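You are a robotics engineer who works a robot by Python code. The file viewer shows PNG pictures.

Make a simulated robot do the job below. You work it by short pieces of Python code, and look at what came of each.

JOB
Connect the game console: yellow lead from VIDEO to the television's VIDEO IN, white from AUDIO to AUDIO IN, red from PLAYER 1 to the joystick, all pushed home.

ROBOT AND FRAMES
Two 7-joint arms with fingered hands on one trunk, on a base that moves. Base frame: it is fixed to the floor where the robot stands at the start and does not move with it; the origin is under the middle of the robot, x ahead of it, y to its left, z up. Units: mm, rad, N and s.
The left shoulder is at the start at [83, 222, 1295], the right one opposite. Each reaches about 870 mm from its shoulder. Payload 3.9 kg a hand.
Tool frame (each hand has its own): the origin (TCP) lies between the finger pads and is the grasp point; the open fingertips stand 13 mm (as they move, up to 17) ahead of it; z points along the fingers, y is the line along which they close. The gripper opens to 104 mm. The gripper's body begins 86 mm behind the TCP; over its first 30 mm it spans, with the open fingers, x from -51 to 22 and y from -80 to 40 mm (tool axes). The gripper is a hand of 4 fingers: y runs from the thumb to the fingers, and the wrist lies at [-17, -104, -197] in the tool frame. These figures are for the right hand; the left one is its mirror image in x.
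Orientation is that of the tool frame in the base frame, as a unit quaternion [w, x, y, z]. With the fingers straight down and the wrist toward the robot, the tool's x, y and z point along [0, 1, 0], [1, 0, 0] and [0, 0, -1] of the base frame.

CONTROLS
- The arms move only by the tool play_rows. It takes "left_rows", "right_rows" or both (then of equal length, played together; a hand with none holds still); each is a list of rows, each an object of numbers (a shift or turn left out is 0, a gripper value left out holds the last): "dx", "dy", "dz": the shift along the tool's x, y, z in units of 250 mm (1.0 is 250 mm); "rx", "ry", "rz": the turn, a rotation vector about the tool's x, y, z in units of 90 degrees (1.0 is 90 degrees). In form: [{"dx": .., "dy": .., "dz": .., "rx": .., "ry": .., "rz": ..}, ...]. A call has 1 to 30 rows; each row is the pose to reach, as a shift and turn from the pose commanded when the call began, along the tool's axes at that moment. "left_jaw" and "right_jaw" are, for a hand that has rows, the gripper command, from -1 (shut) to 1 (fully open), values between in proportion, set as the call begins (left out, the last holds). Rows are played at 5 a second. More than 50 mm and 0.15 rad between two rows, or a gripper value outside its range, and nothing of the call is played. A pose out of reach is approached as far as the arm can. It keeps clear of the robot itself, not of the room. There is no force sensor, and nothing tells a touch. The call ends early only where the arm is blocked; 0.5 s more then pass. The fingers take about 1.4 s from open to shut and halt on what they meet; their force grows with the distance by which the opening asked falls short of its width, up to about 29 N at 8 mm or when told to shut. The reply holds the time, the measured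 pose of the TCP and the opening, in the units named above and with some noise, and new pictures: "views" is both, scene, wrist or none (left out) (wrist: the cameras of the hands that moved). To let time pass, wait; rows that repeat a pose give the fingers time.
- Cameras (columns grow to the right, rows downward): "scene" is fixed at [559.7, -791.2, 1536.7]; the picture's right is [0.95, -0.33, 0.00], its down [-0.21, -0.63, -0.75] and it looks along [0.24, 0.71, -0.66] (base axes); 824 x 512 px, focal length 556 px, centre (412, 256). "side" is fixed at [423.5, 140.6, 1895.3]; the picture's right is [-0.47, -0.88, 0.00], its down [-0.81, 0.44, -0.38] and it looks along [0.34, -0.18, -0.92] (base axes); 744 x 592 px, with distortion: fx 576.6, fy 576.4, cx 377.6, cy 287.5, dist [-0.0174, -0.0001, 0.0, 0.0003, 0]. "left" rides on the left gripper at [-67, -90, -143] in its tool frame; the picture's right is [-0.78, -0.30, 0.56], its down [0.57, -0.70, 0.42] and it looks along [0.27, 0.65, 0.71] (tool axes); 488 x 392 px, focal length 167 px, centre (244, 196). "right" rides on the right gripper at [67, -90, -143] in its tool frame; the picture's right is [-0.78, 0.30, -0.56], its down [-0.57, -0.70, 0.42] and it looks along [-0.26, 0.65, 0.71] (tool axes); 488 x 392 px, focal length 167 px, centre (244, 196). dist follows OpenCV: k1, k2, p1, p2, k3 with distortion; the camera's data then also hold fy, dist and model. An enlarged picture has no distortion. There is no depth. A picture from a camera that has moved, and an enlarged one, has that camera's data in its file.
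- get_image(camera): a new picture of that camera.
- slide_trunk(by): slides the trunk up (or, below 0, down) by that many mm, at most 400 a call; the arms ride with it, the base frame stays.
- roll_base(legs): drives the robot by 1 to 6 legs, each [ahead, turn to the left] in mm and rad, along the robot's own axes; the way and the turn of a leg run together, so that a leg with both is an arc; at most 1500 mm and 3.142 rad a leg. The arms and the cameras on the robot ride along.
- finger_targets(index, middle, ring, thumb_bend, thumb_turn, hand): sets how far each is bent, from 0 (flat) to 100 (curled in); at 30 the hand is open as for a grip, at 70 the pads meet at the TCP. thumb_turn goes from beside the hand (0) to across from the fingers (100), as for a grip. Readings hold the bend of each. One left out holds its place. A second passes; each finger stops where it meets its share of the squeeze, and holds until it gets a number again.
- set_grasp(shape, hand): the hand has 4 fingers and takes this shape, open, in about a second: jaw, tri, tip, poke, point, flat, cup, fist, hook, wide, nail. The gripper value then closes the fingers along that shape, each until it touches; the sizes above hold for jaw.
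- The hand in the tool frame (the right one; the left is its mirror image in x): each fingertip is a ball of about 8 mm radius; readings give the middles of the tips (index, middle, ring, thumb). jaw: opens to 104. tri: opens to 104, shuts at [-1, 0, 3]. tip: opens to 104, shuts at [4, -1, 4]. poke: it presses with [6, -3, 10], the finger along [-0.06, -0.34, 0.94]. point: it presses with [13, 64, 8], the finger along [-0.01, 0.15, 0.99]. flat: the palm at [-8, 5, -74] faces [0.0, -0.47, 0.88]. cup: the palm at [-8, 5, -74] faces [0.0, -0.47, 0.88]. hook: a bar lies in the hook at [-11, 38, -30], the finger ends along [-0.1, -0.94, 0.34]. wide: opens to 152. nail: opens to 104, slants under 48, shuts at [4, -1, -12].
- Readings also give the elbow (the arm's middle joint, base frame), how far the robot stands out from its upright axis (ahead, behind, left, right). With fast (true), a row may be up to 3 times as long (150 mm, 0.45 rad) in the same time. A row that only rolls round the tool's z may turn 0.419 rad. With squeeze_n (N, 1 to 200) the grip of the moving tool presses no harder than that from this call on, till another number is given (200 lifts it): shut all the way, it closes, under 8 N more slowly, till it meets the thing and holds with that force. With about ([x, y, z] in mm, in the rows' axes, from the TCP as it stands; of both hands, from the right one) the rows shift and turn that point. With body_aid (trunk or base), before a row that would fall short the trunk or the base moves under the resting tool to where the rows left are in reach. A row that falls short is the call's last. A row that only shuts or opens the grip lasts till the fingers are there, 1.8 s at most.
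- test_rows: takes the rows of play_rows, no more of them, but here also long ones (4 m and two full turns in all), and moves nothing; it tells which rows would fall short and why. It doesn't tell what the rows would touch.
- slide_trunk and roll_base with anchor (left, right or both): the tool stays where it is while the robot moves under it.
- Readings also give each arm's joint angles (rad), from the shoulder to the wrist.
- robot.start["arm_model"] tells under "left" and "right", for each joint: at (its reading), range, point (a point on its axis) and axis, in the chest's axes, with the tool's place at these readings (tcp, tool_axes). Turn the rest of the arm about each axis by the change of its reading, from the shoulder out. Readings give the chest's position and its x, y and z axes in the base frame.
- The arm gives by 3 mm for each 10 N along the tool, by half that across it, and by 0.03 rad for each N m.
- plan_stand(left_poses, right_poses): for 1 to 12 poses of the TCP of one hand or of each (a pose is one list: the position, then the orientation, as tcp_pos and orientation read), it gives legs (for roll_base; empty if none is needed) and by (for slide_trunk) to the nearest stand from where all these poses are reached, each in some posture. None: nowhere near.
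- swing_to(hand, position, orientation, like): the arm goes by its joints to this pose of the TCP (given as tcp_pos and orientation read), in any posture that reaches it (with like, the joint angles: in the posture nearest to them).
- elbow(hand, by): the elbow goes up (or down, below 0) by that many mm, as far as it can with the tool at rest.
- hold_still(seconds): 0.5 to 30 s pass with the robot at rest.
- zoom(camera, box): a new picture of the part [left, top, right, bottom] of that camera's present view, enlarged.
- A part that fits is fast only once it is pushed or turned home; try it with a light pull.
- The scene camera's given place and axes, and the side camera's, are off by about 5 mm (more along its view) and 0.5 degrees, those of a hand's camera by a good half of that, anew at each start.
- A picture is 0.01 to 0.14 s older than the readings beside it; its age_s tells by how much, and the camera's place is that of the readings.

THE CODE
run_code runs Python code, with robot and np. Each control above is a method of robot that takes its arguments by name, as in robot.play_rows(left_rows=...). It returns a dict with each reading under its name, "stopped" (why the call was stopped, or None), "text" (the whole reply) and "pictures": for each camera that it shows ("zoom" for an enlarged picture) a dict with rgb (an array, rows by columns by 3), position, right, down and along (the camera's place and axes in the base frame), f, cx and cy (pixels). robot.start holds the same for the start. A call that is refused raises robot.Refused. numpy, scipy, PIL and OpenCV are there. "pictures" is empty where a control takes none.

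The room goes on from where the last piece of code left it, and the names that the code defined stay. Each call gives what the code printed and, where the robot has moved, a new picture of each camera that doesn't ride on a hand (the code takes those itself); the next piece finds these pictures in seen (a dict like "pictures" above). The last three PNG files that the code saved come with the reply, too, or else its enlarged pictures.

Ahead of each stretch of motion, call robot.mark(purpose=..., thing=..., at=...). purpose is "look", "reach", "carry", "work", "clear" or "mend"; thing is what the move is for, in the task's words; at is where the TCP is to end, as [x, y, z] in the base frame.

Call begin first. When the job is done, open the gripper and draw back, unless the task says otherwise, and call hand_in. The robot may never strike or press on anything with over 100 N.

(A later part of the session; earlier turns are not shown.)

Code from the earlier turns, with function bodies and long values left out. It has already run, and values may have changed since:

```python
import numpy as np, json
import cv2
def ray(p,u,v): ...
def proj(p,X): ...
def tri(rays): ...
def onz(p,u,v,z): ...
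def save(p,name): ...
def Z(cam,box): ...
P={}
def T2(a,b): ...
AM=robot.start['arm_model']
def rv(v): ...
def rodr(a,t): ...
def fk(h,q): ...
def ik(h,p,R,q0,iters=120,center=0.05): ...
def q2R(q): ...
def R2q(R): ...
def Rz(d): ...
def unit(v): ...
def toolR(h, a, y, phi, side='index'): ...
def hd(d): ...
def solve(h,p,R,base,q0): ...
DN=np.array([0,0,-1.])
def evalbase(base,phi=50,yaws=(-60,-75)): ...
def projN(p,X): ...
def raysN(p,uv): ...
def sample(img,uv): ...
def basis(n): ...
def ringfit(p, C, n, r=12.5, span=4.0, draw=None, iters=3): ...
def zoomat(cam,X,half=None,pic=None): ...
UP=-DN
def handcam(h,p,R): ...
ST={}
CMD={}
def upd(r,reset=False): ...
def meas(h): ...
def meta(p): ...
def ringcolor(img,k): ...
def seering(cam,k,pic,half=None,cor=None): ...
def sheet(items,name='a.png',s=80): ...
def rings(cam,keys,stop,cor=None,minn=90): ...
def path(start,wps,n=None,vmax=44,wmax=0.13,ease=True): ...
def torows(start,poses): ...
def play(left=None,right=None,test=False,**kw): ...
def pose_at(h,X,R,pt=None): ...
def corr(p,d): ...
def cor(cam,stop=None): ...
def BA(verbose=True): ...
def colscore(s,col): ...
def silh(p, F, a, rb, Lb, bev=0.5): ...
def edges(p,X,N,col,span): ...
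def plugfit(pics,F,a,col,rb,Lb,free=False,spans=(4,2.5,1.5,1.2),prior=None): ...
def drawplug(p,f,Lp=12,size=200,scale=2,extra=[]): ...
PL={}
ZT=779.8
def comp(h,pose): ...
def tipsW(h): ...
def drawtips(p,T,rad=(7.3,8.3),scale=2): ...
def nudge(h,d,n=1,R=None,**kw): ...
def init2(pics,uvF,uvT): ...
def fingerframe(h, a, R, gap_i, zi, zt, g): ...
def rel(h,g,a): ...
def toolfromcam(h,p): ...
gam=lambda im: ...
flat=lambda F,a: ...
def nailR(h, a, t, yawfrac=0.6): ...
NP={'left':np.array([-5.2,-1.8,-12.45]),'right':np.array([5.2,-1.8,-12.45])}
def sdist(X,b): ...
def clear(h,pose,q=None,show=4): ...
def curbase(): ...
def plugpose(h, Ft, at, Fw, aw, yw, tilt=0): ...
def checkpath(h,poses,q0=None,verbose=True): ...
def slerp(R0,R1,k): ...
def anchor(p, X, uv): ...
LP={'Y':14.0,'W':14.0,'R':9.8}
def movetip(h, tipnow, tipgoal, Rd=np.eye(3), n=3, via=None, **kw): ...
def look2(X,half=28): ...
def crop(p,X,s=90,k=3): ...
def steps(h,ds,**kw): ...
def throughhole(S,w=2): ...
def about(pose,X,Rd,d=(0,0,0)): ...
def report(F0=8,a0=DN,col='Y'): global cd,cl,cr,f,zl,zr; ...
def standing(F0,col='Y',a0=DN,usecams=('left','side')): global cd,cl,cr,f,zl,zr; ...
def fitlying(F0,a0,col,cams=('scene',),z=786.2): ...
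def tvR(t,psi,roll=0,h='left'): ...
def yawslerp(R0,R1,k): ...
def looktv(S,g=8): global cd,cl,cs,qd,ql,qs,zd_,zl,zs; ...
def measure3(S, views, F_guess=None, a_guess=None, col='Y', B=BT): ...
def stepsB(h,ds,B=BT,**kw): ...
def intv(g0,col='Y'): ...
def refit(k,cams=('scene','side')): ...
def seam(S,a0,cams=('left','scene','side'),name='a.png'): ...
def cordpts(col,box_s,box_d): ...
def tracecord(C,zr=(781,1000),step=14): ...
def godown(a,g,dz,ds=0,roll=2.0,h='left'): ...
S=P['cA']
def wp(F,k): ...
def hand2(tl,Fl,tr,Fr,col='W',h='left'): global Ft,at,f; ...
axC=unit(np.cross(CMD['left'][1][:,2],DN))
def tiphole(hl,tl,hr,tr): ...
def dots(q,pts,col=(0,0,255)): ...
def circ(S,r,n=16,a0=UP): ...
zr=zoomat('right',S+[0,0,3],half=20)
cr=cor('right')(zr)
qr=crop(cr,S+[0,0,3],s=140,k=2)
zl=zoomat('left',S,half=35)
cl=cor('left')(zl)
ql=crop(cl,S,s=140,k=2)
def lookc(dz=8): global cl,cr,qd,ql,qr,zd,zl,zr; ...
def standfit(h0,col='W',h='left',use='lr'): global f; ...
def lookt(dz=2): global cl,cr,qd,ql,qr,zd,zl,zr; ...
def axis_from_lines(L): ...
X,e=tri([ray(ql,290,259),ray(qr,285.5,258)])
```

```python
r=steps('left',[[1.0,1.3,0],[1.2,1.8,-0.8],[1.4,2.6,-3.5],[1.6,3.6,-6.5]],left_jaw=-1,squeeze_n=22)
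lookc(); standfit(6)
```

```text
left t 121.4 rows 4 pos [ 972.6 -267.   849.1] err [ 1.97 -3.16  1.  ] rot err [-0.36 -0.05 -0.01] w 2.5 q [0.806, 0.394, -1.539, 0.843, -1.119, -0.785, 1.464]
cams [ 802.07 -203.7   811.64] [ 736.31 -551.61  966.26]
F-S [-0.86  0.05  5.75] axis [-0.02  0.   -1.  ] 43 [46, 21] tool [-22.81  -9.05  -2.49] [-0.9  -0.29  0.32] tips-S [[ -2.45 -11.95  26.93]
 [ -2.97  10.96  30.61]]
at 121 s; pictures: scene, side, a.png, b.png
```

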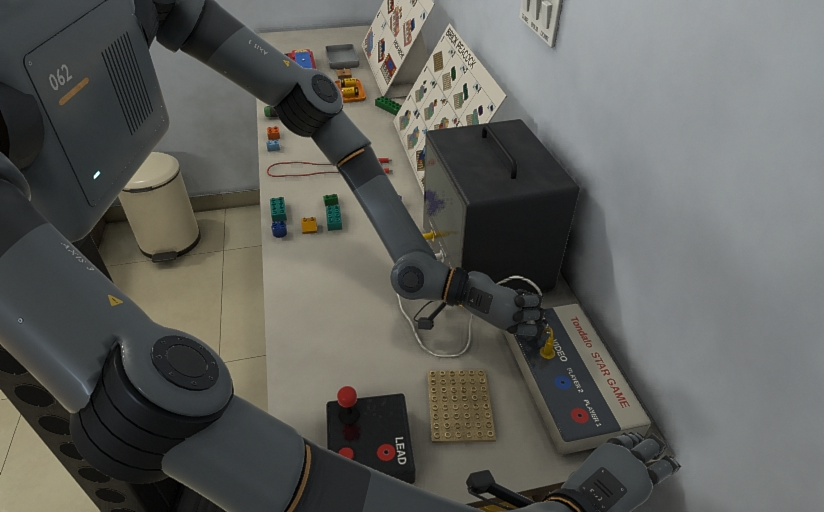

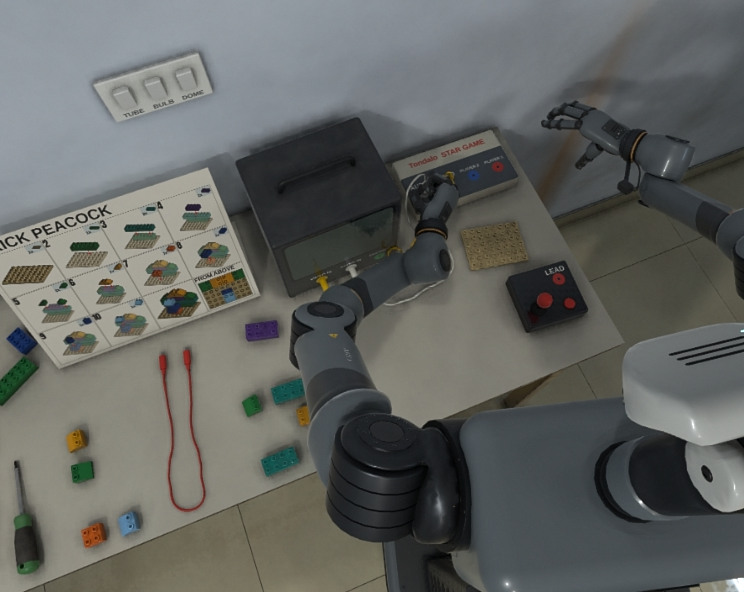

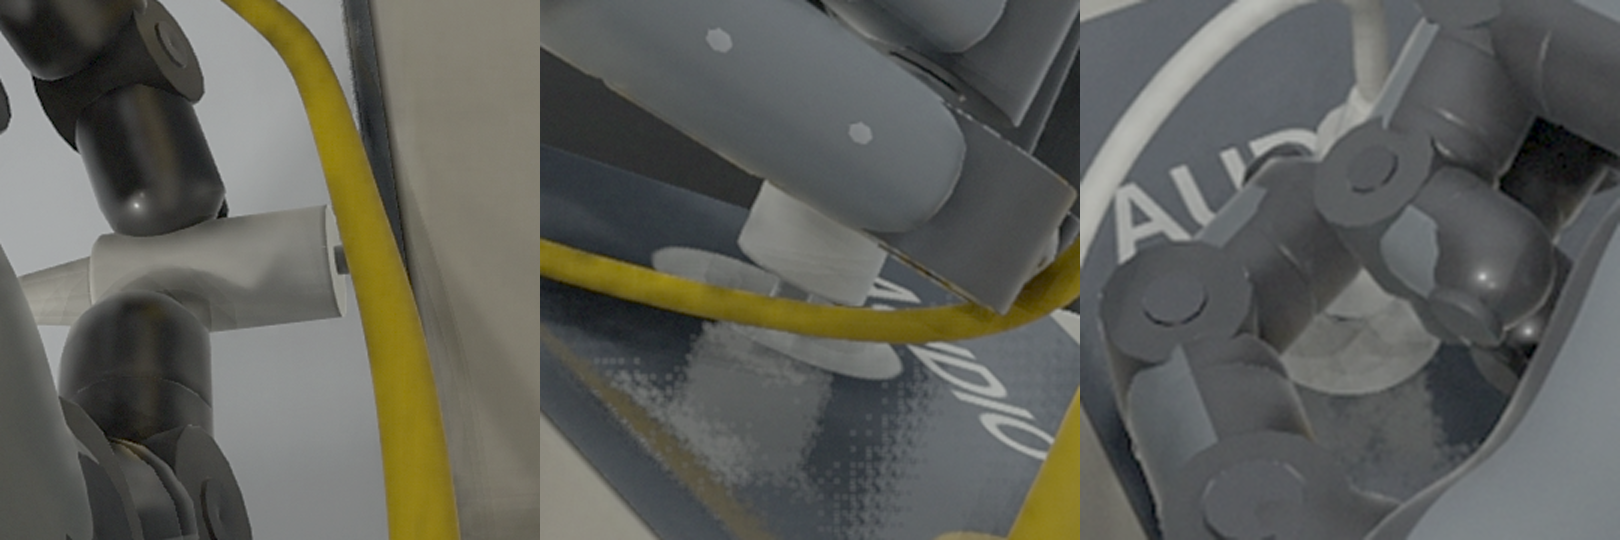

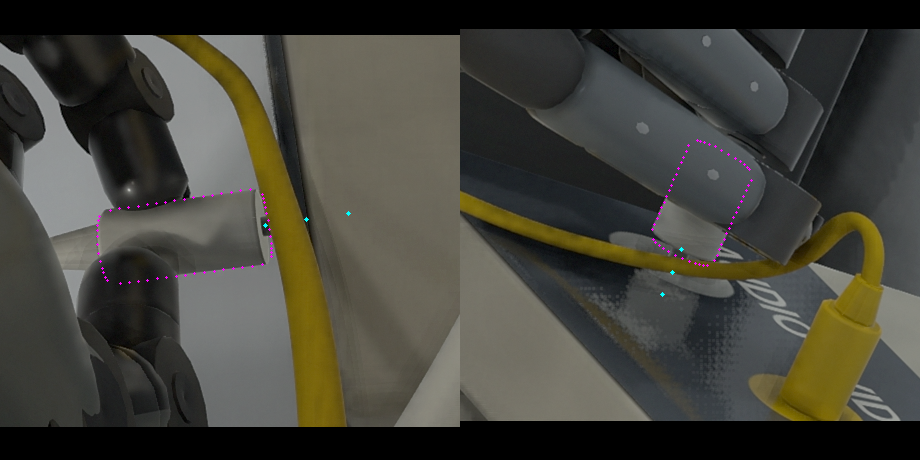

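```python
c=CMD['left']; Xc=c[0]+c[1]@np.array([-2,-2.6,-7])
r=play(left=[about(c,Xc,rv(axC*np.radians(1.0*k)),np.array([0.4,3.4,-9.5])*k) for k in(0.33,0.66,1)])
lookc(3); standfit(2)
```

```text
left t 122.3 rows 3 pos [ 972.  -266.3  845.5] err [ 0.97 -5.86  7.03] rot err [-0.65 -0.48 -0.12] w 2.2 q [0.805, 0.387, -1.543, 0.82, -1.129, -0.777, 1.494]
cams [ 801.77 -201.81  808.56] [ 735.21 -551.41  966.36]
F-S [-0.79  1.36  4.55] axis [-0.19  0.06 -0.98] 36 [29, 37] tool [-20.24  -8.95  -2.46] [-0.92 -0.36  0.17] tips-S [[ -3.08 -11.23  23.51]
 [ -3.11  11.38  27.59]]
at 122 s; pictures: scene, side, a.png, b.png
```

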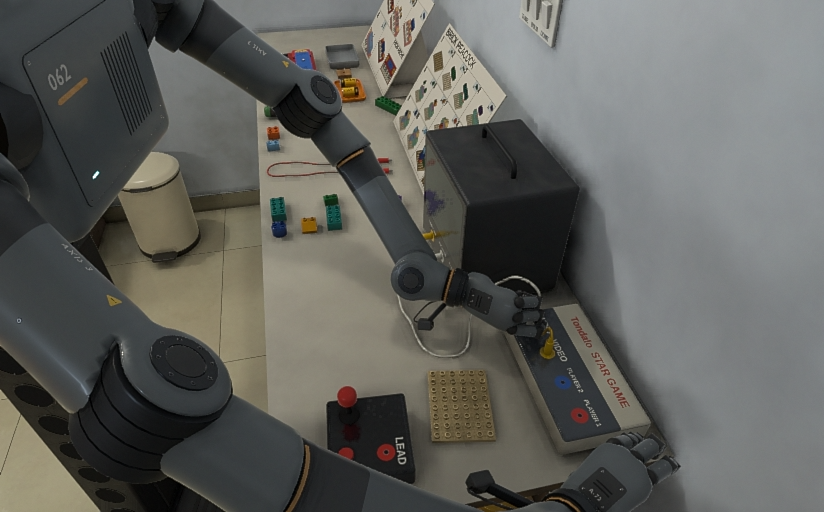

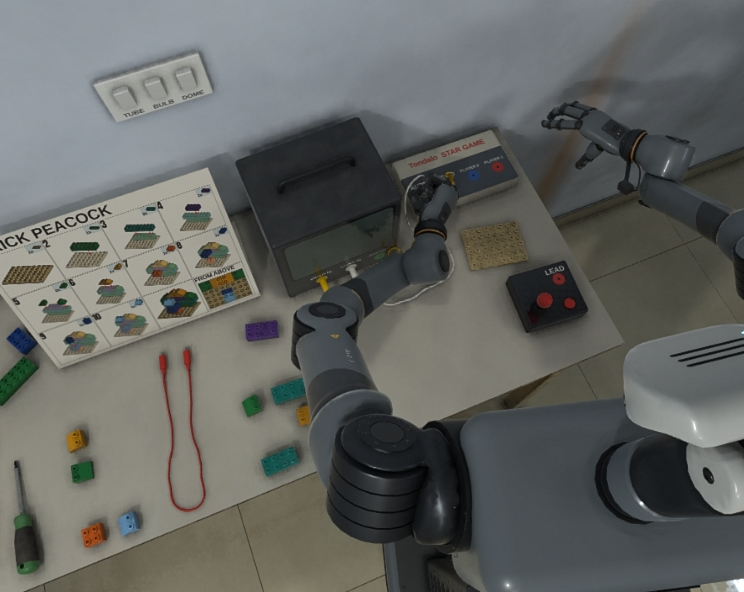

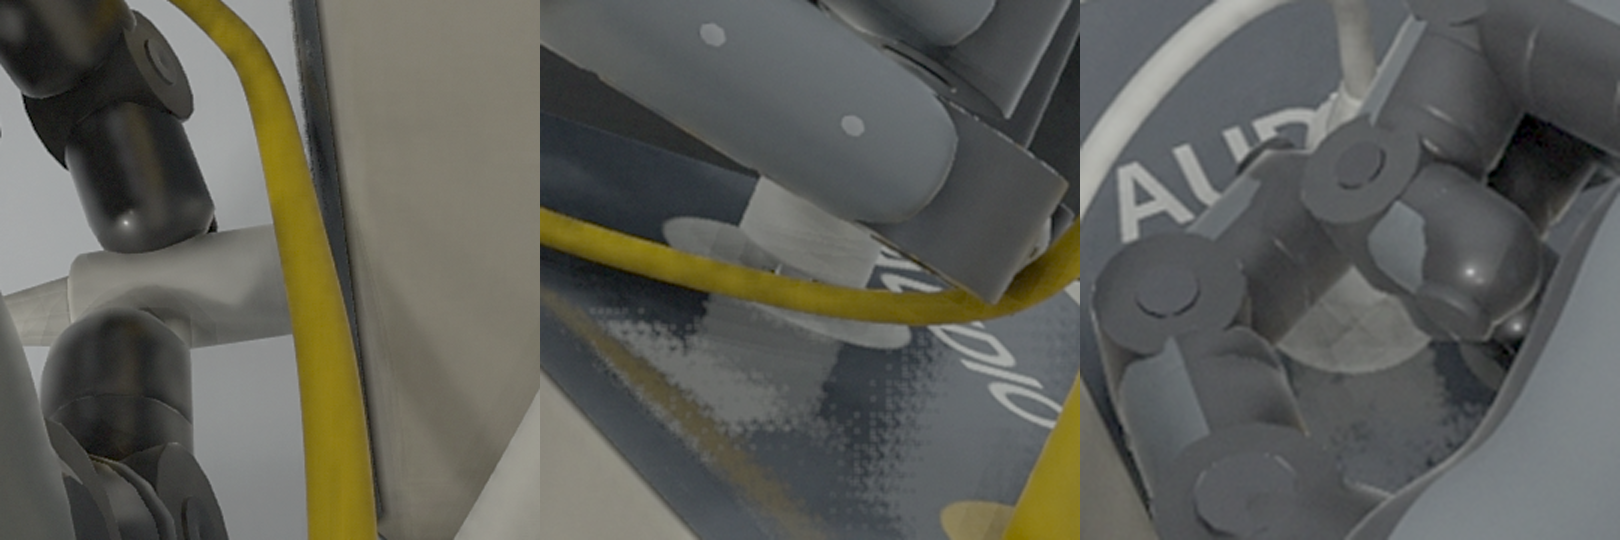

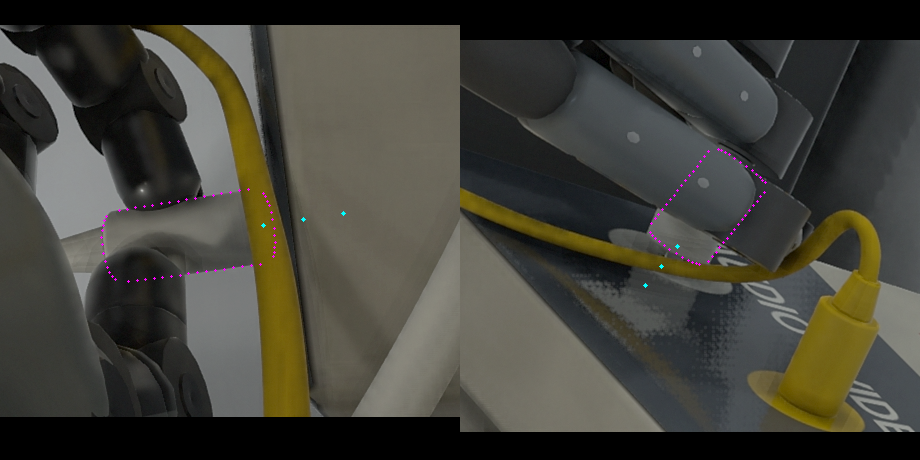

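```python
def vert(q,S,h0=0,h1=28,r=6.35,col=(0,0,255)):
    im=q['rgb'].copy(); v=S-q['position']; s=unit(np.cross(v,UP))
    for sg in(-1,1):
        for hh in np.arange(h0,h1+.1,2):
            e=projN(q,S+s*sg*r+[0,0,hh])[0]; cv2.circle(im,(int(e[0]),int(e[1])),1,col,-1)
    for hh in(0,):
        for e in projN(q,np.array(circ(S+[0,0,hh],r,24))): cv2.circle(im,(int(e[0]),int(e[1])),1,(255,0,0),-1)
    for e in projN(q,np.array(circ(S,12.5,24))): cv2.circle(im,(int(e[0]),int(e[1])),1,(0,255,0),-1)
    return im
def lookv():
    global zl,zr,cl,cr,ql,qr
    zr=zoomat('right',S+[0,0,6],half=20); cr=cor('right')(zr); qr=crop(cr,S+[0,0,6],s=190,k=2)
    zl=zoomat('left',S+[0,0,14],half=41); cl=cor('left')(zl); ql=crop(cl,S+[0,0,14],s=190,k=2)
    save(np.hstack([vert(qr,S),vert(ql,S)]),'a.png')
lookv()
```

```text
at 122 s; pictures: a.png
```

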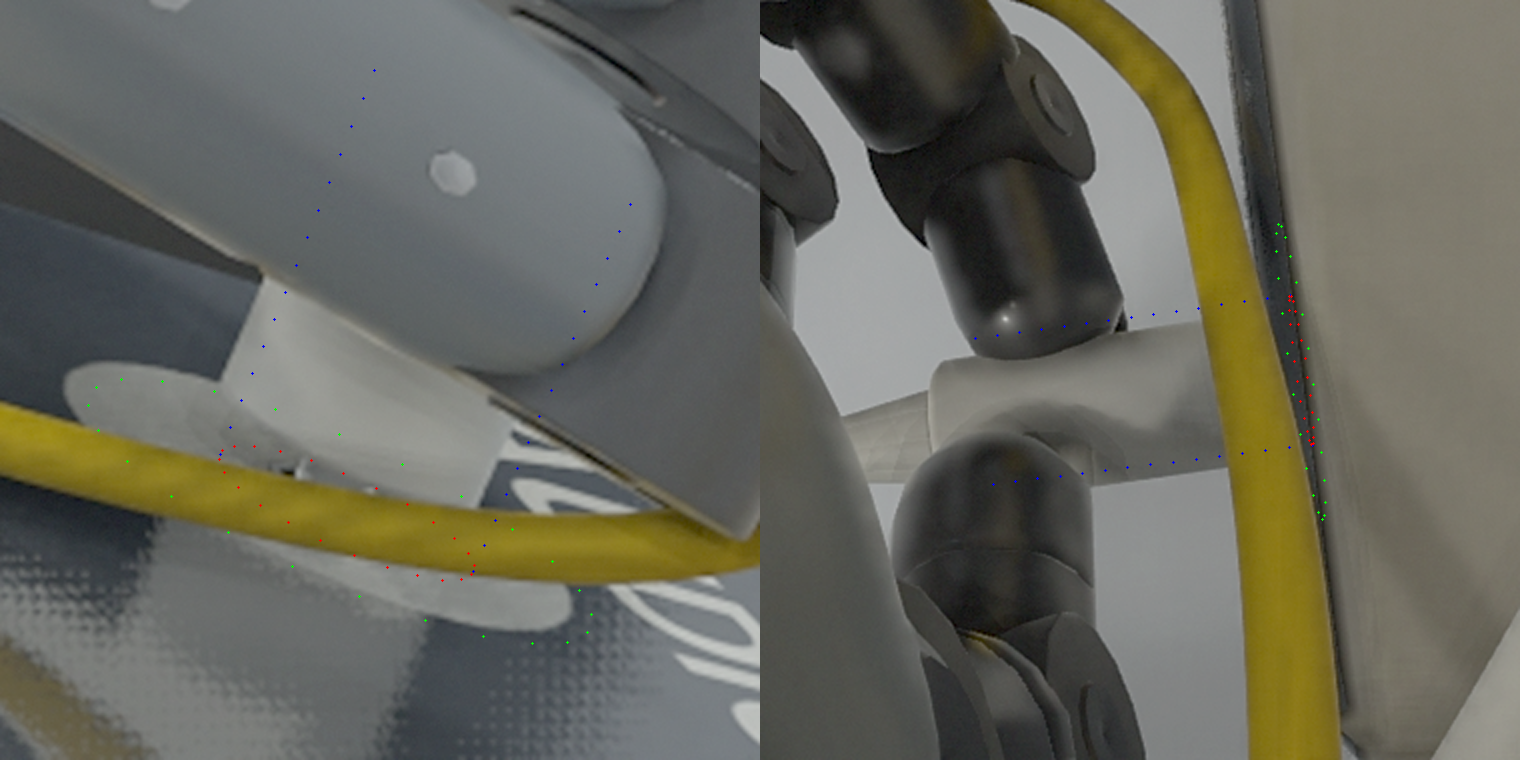

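```python
c=CMD['left']; Xc=c[0]+c[1]@np.array([-2,-2.6,-7])
r=play(left=[about(c,Xc,rv(axC*np.radians(0.5*k)),np.array([0.4,2.2,-5.5])*k) for k in(0.5,1)])
lookv(); print(tipsW('left')[[0,3]]-S, cl['position'])
```

```text
left t 123.0 rows 2 pos [ 971.9 -264.5  840.8] err [ 0.47 -6.26  7.9 ] rot err [-0.54 -0.53  0.04] w 2.3 q [0.803, 0.382, -1.546, 0.806, -1.134, -0.77, 1.51]
[[-2.57 -9.91 19.27]
 [-4.75 11.54 22.58]] [ 802.15 -202.11  805.39]
at 123 s; pictures: scene, side, a.png
```

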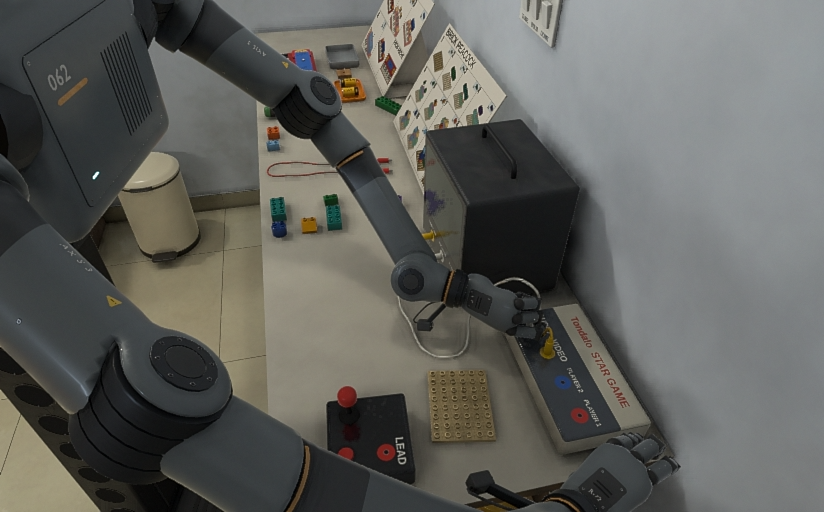

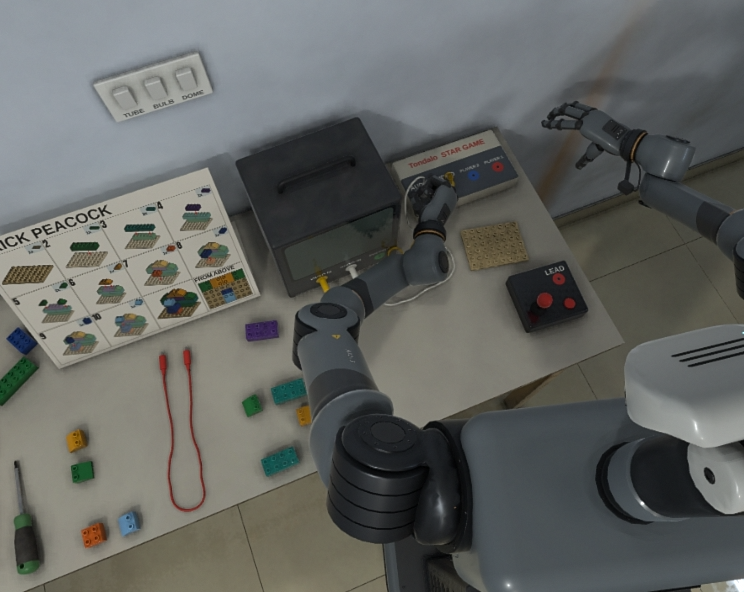

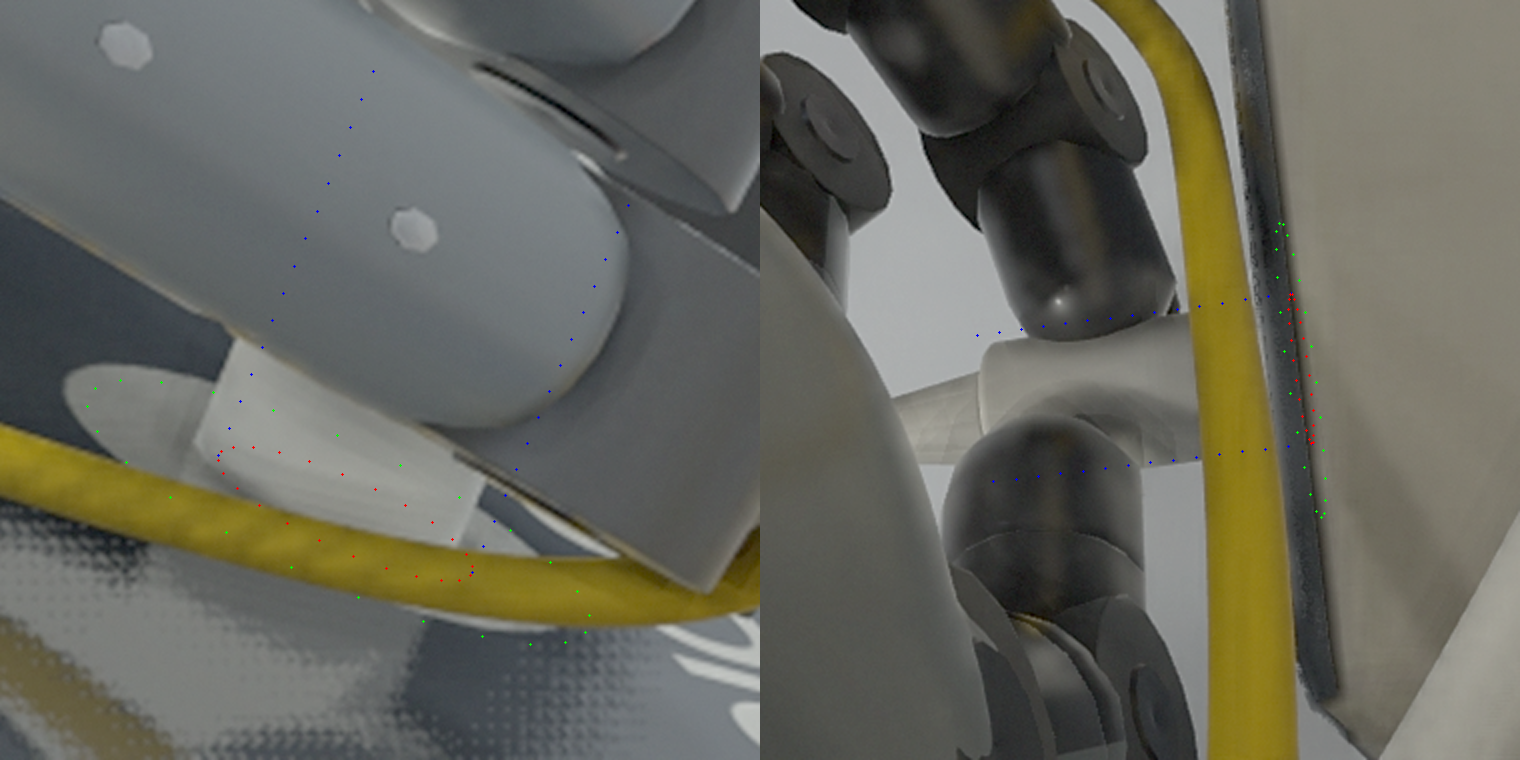

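```python
r=steps('left',[[0.2,1.2,-2.2]])
lookv(); print(tipsW('left')[[0,3]]-S, cl['position'])
```

```text
left t 123.6 rows 1 pos [ 972.2 -264.6  841.1] err [ 0.57 -7.56 10.4 ] rot err [-0.72 -0.65 -0.07] w 2.3 q [0.803, 0.379, -1.548, 0.801, -1.138, -0.771, 1.517]
[[-2.29 -9.98 19.58]
 [-4.18 12.01 23.77]] [ 800.15 -200.11  805.39]
at 124 s; pictures: scene, side, a.png
```

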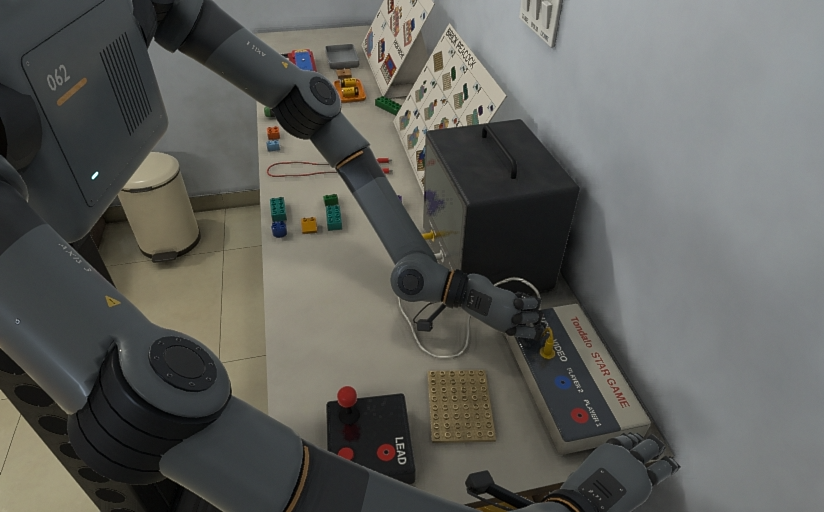

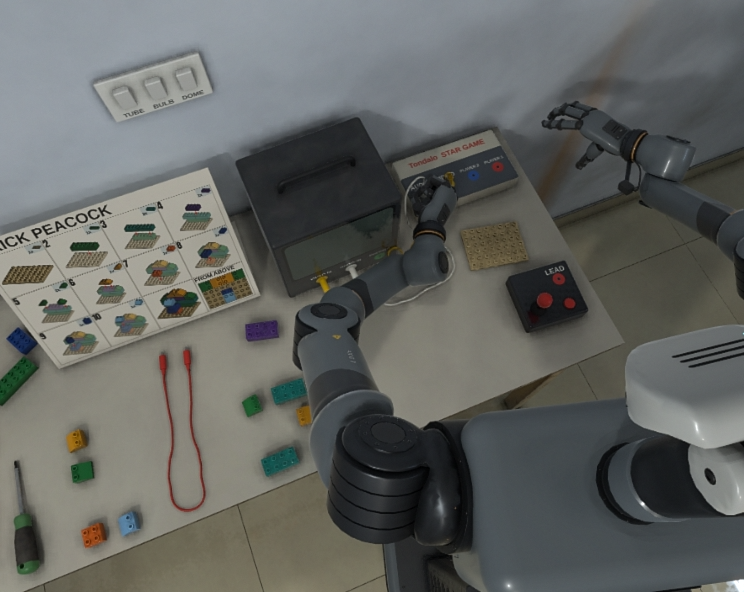

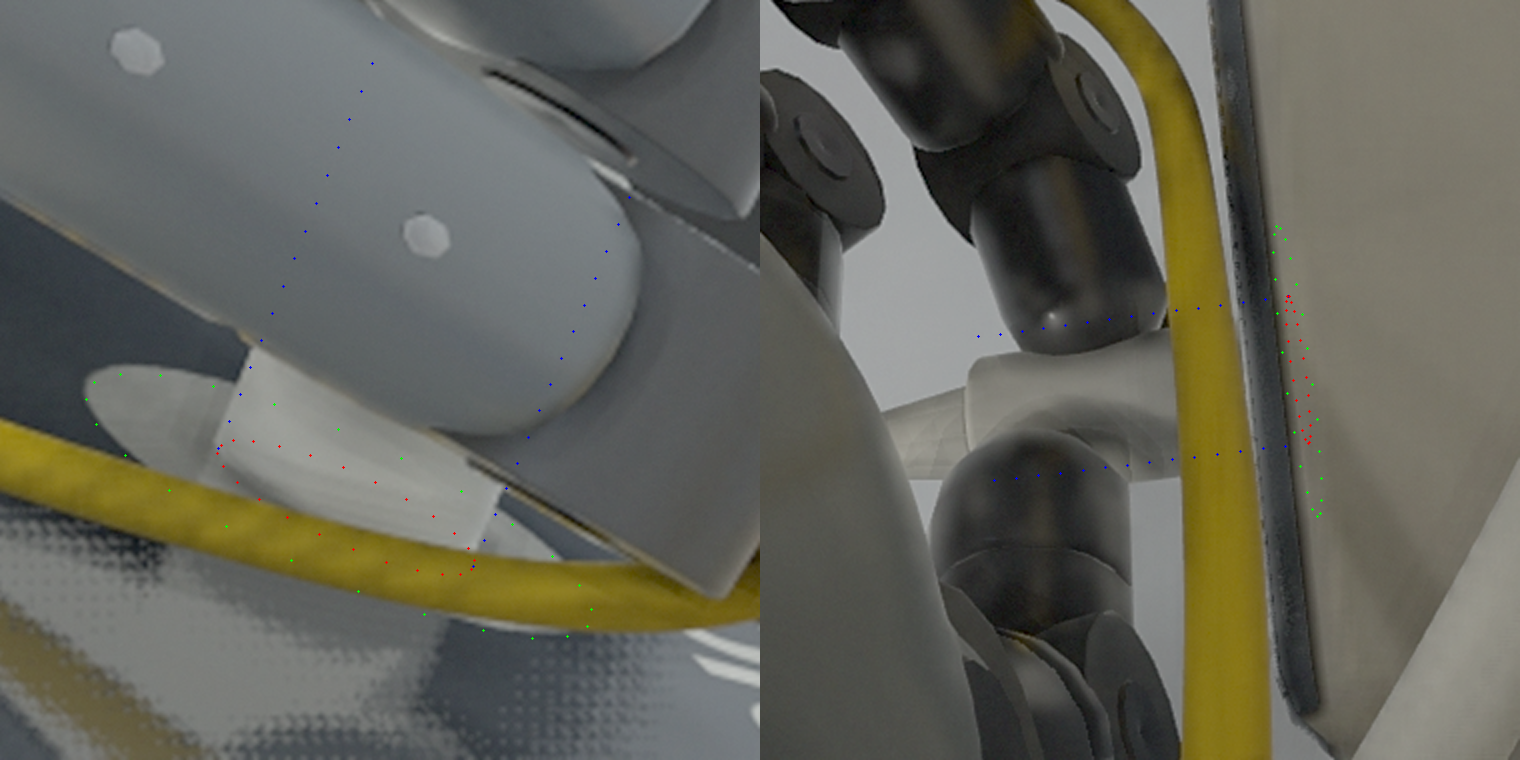

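```python
robot.mark(purpose='work',thing='light pull on the white plug in AUDIO',at=(CMD['left'][0]+[0,-6,16]).tolist())
r=steps('left',[[0,-3.2,4.5],[0,-6.2,9]])
r=steps('left',[[0,-0.3,2],[0,-0.3,4.5],[0,-0.3,7]],left_jaw=-1,squeeze_n=3)
lookv(); print(tipsW('left')[[0,3]]-S, cl['position'])
z2=zoomat('scene',S+[-60,30,20],half=110); save(gam(z2['rgb']),'b.png')
z2=zoomat('side',S+[-60,30,20],half=90); save(gam(z2['rgb']),'c.png')
```

```text
left t 124.5 rows 2 pos [ 971.6 -264.6  841.9] err [-0.03 -1.36  2.2 ] rot err [-0.14 -0.12 -0.02] w 2.4 q [0.801, 0.387, -1.538, 0.827, -1.119, -0.764, 1.477]
left t 125.5 rows 3 pos [ 971.1 -264.6  845.4] err [-0.53 -1.06 -1.3 ] rot err [ 0.19 -0.2  -0.07] w 1.5 q [0.799, 0.403, -1.529, 0.857, -1.107, -0.764, 1.449]
[[-2.86 -9.38 22.72]
 [-4.48 14.25 24.69]] [ 801.04 -199.19  811.51]
at 125 s; pictures: scene, side, a.png, b.png, c.png
```

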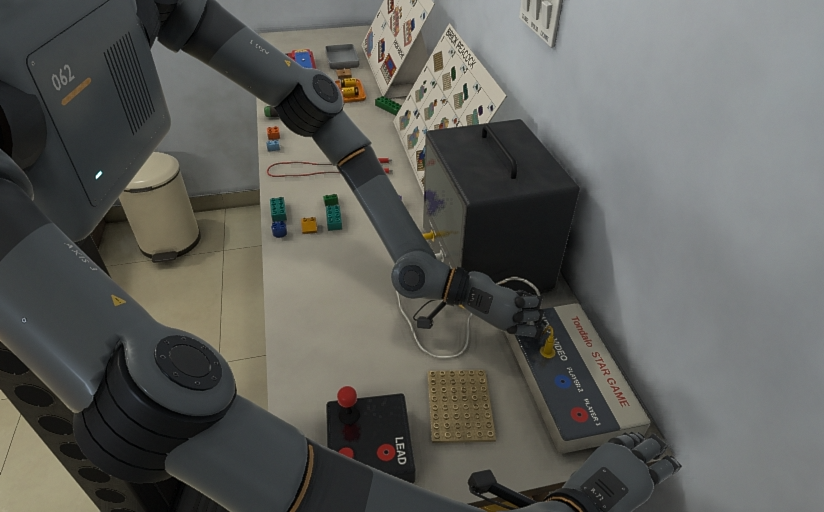

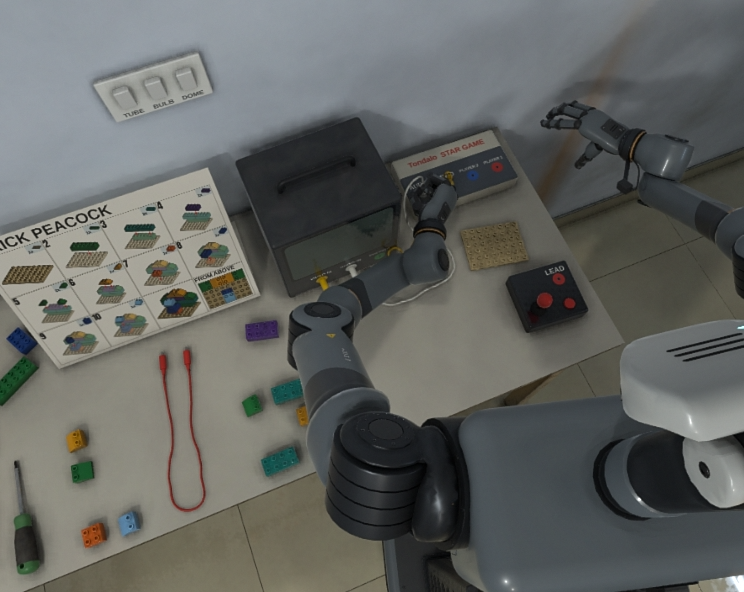

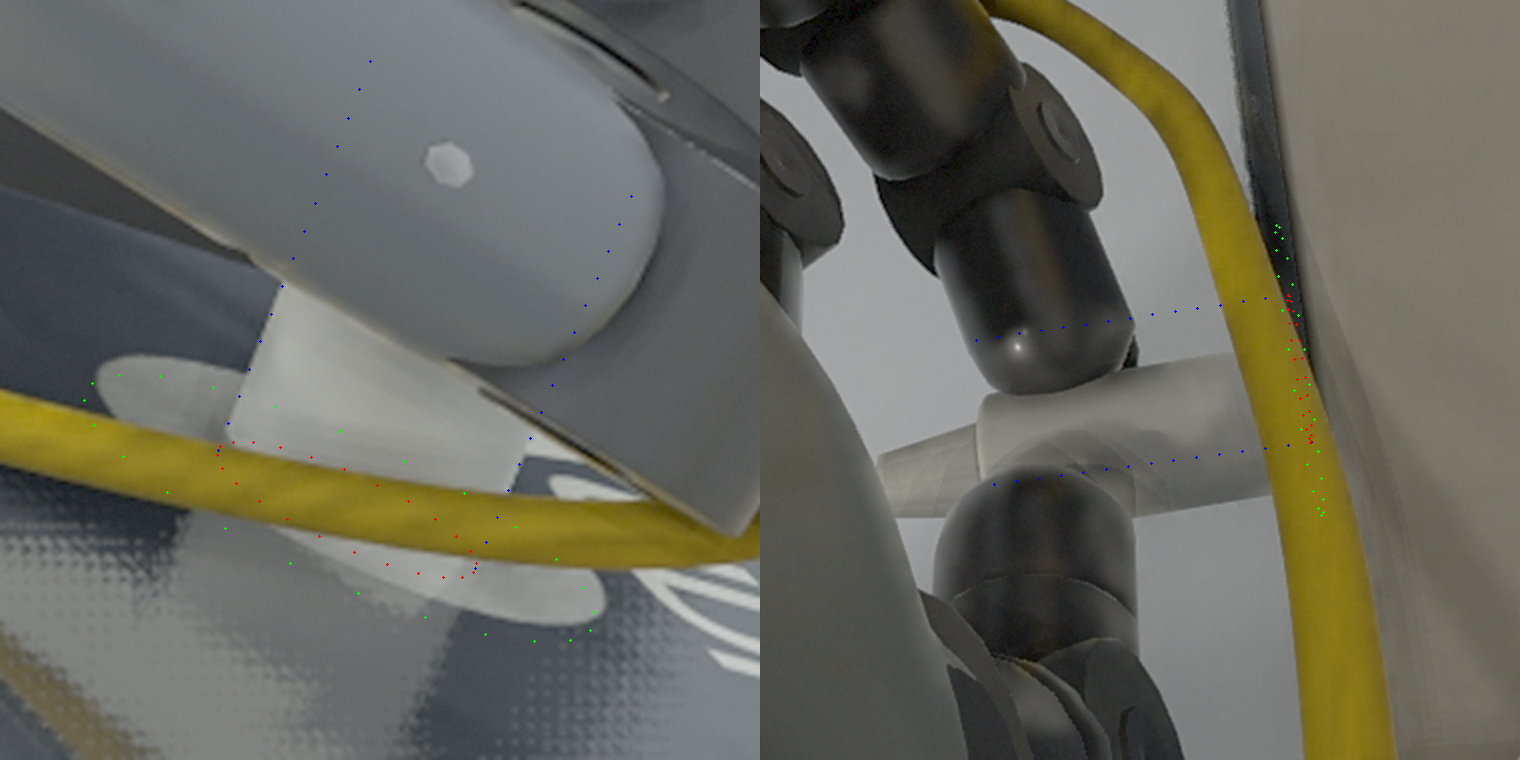

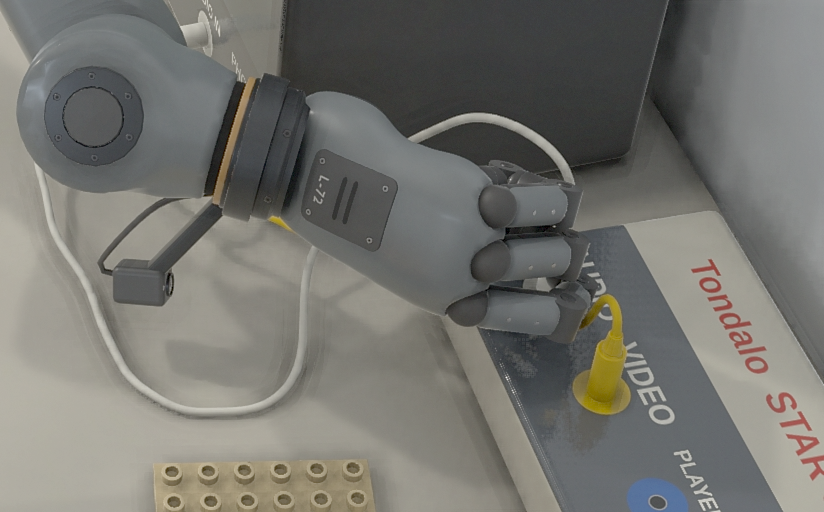

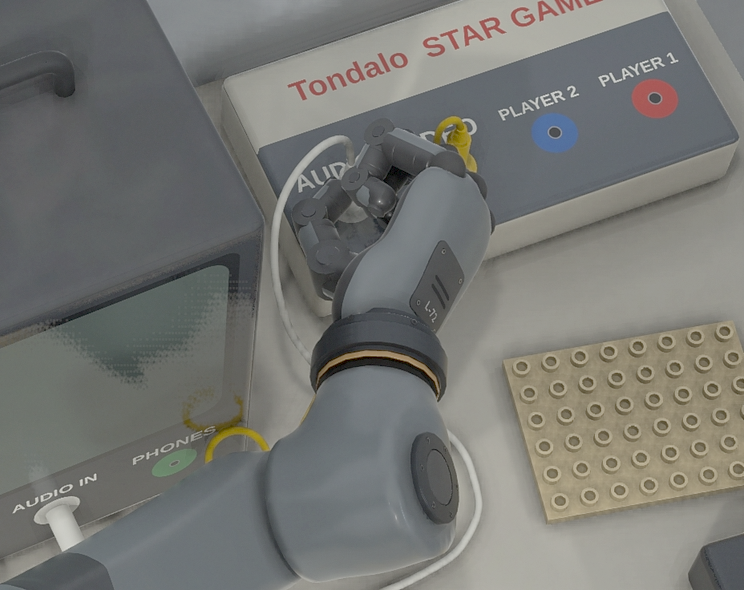

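```python
am=robot.start['arm_model']['left']; print([ (j['range']) for j in am['joints']] if 'joints' in am else am.keys())
fR,pics=fitlying(PL['RR']['F'],hd(-16),'R',cams=('scene','side'),z=785.4)
fL,pics2=fitlying(PL['RL']['F'],hd(-16),'R',cams=('scene','side'),z=785.4)
print(PL['RR'].get('rb'),PL['RR'].get('Lb'),LP)
save(np.hstack([drawplug(p,fR,LP['R'],size=300,scale=3) for p in pics]),'a.png')
z=cor('side')(Z('side',[100,330,290,530])); save(gam(z['rgb']),'b.png')
```

```text
dict_keys(['at', 'range', 'point', 'axis', 'slides', 'tcp', 'tool_axes', '_ax', '_pt', '_rg'])
plug [883.75 323.8  785.4 ] -16.1 [24, 50] 71
plug [896.82 370.06 785.42] -15.9 [43, 50] 90
6.323639998766522 27.947184170455277 {'Y': 14.0, 'W': 14.0, 'R': 9.8}
at 125 s; pictures: a.png, b.png
```

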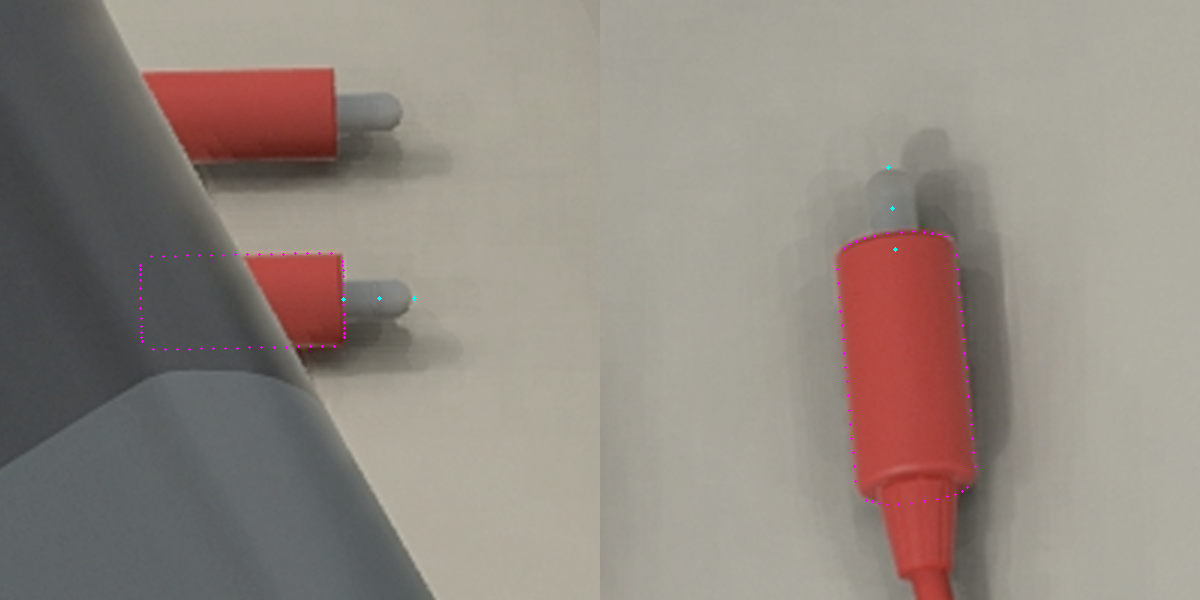

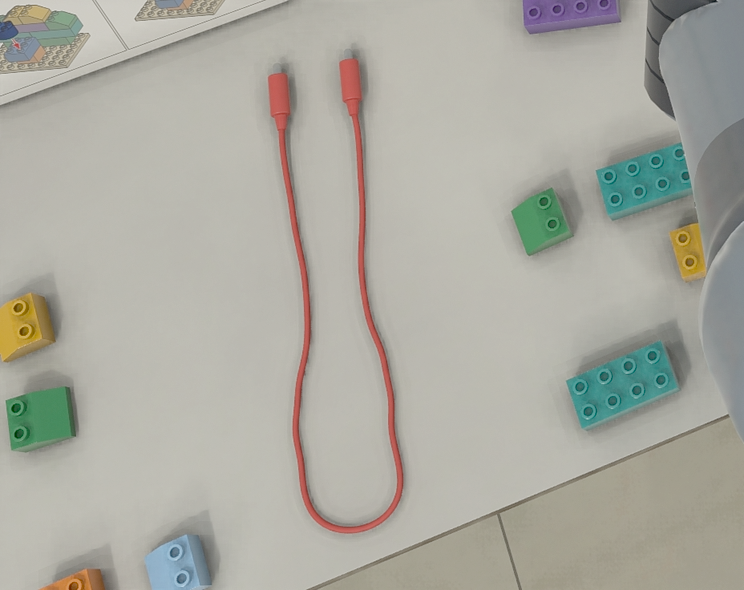

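```python
pp=[(354,115),(361,180),(361,270),(368,320),(388,370),(393,420),(400,480),(385,520),(350,530),(312,515),(300,470),(296,420),(305,350),(305,290),(293,220),(283,130)]
RC=np.array([onz(z,u,v,781.5) for u,v in pp]); print(RC.round(), np.linalg.norm(np.diff(RC,axis=0),axis=1).sum())
print(AM['left']['_rg'])
Ft0=np.array([-22.6,-7.4,-2.]); at0=unit(np.array([-0.9,-0.26,0.33]))
bx,by,bh,cz=curbase()
aR=hd(-16); gR=fR['F']-21*aR; RnR=nailR('left',aR,22); finR=pose_at('left',[gR[0],gR[1],ZT+8.3],RnR,NP['left'])
qc=np.array(ST['left_joint angles'])
for hh in(bh,-32,-42):
  for z_ in(cz,cz-80,cz-160):
    base=(bx,by,hh,z_); out=[]
    q,e1,e2,pts=solve('left',*finR,base,np.array([0.1,0.3,-0.4,1.4,-0.5,-1.5,2.5])); out.append(('pick',round(e1),q.round(2)))
    for yw in(-84,-100):
        ps=plugpose('left',Ft0,at0,P['cP1'],DN,hd(yw),5); q,e1,e2,pts=solve('left',*ps,base,qc); out.append((yw,round(e1),q.round(2)))
    print(round(hh),round(z_),out)
```

```text
[[849. 335. 782.]
 [805. 346. 781.]
 [749. 368. 782.]
 [717. 375. 782.]
 [681. 375. 782.]
 [651. 384. 782.]
 [616. 393. 782.]
 [598. 410. 782.]
 [603. 431. 782.]
 [622. 449. 782.]
 [651. 446. 782.]
 [680. 438. 781.]
 [718. 418. 782.]
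 [754. 405. 782.]
 [801. 396. 782.]
 [861. 381. 782.]] 564.1539562048586
[[-1.15  2.97]
 [-0.4   2.57]
 [-2.57  2.57]
 [ 0.03  2.51]
 [-2.86  2.86]
 [-2.01  2.01]
 [-3.    3.  ]]
-22 1291 [('pick', 0, array([-0.3 ,  0.33,  0.18,  1.58, -0.25, -1.09,  1.95])), (-84, 43, array([ 1.07, -0.34, -2.54,  0.07,  0.62, -0.53,  1.8 ])), (-100, 42, array([ 1.01, -0.14, -0.37,  0.06, -2.83, -0.41,  2.38]))]
-22 1211 [('pick', 0, array([-0.33,  0.35,  0.23,  1.83, -0.17, -1.3 ,  1.84])), (-84, 0, array([ 1.07, -0.17, -1.63,  0.21, -0.76, -0.54,  1.38])), (-100, 0, array([ 1.09,  0.05, -1.5 ,  0.42, -1.43, -0.36,  1.82]))]
-22 1131 [('pick', 0, array([-0.31,  0.39,  0.31,  2.02, -0.1 , -1.51,  1.75])), (-84, 0, array([ 1.05,  0.08, -1.33,  0.78, -0.59, -0.69,  0.84])), (-100, 0, array([ 1.05,  0.24, -1.33,  0.85, -0.88, -0.37,  1.08]))]
-32 1291 [('pick', 0, array([-0.44,  0.26,  0.37,  1.63, -0.22, -1.05,  1.92])), (-84, 9, array([ 1.09, -0.04, -2.54,  0.34,  0.05, -0.72,  1.7 ])), (-100, 0, array([ 0.97,  0.08, -1.58,  0.21, -1.56, -0.49,  2.08]))]
-32 1211 [('pick', 0, array([-0.47,  0.26,  0.45,  1.88, -0.14, -1.25,  1.8 ])), (-84, 0, array([ 0.88,  0.22, -1.29,  0.75, -0.8 , -0.72,  1.04])), (-100, 0, array([ 0.91,  0.39, -1.34,  0.82, -1.14, -0.45,  1.38]))]
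-32 1131 [('pick', 0, array([-0.45,  0.28,  0.54,  2.07, -0.07, -1.46,  1.69])), (-84, 0, array([ 0.92,  0.36, -1.23,  1.08, -0.57, -0.82,  0.75])), (-100, 0, array([ 0.94,  0.53, -1.29,  1.14, -0.73, -0.5 ,  0.95]))]
-42 1291 [('pick', 0, array([-0.54,  0.16,  0.57,  1.65, -0.18, -0.99,  1.87])), (-84, 0, array([ 0.77,  0.29, -1.31,  0.6 , -0.95, -0.75,  1.32])), (-100, 0, array([ 0.81,  0.46, -1.4 ,  0.68, -1.31, -0.57,  1.68]))]
-42 1211 [('pick', 0, array([-0.56,  0.13,  0.66,  1.9 , -0.1 , -1.19,  1.72])), (-84, 0, array([ 0.75,  0.49, -1.21,  1.03, -0.74, -0.84,  0.97])), (-100, 0, array([ 0.79,  0.66, -1.29,  1.08, -1.  , -0.56,  1.26]))]
-42 1131 [('pick', 0, array([-0.53,  0.14,  0.78,  2.09, -0.04, -1.41,  1.6 ])), (-84, 0, array([ 0.8 ,  0.62, -1.17,  1.31, -0.54, -0.93,  0.75])), (-100, 0, array([ 0.83,  0.8 , -1.26,  1.36, -0.69, -0.61,  0.95]))]
at 125 s; pictures: none, as the robot has not moved
```

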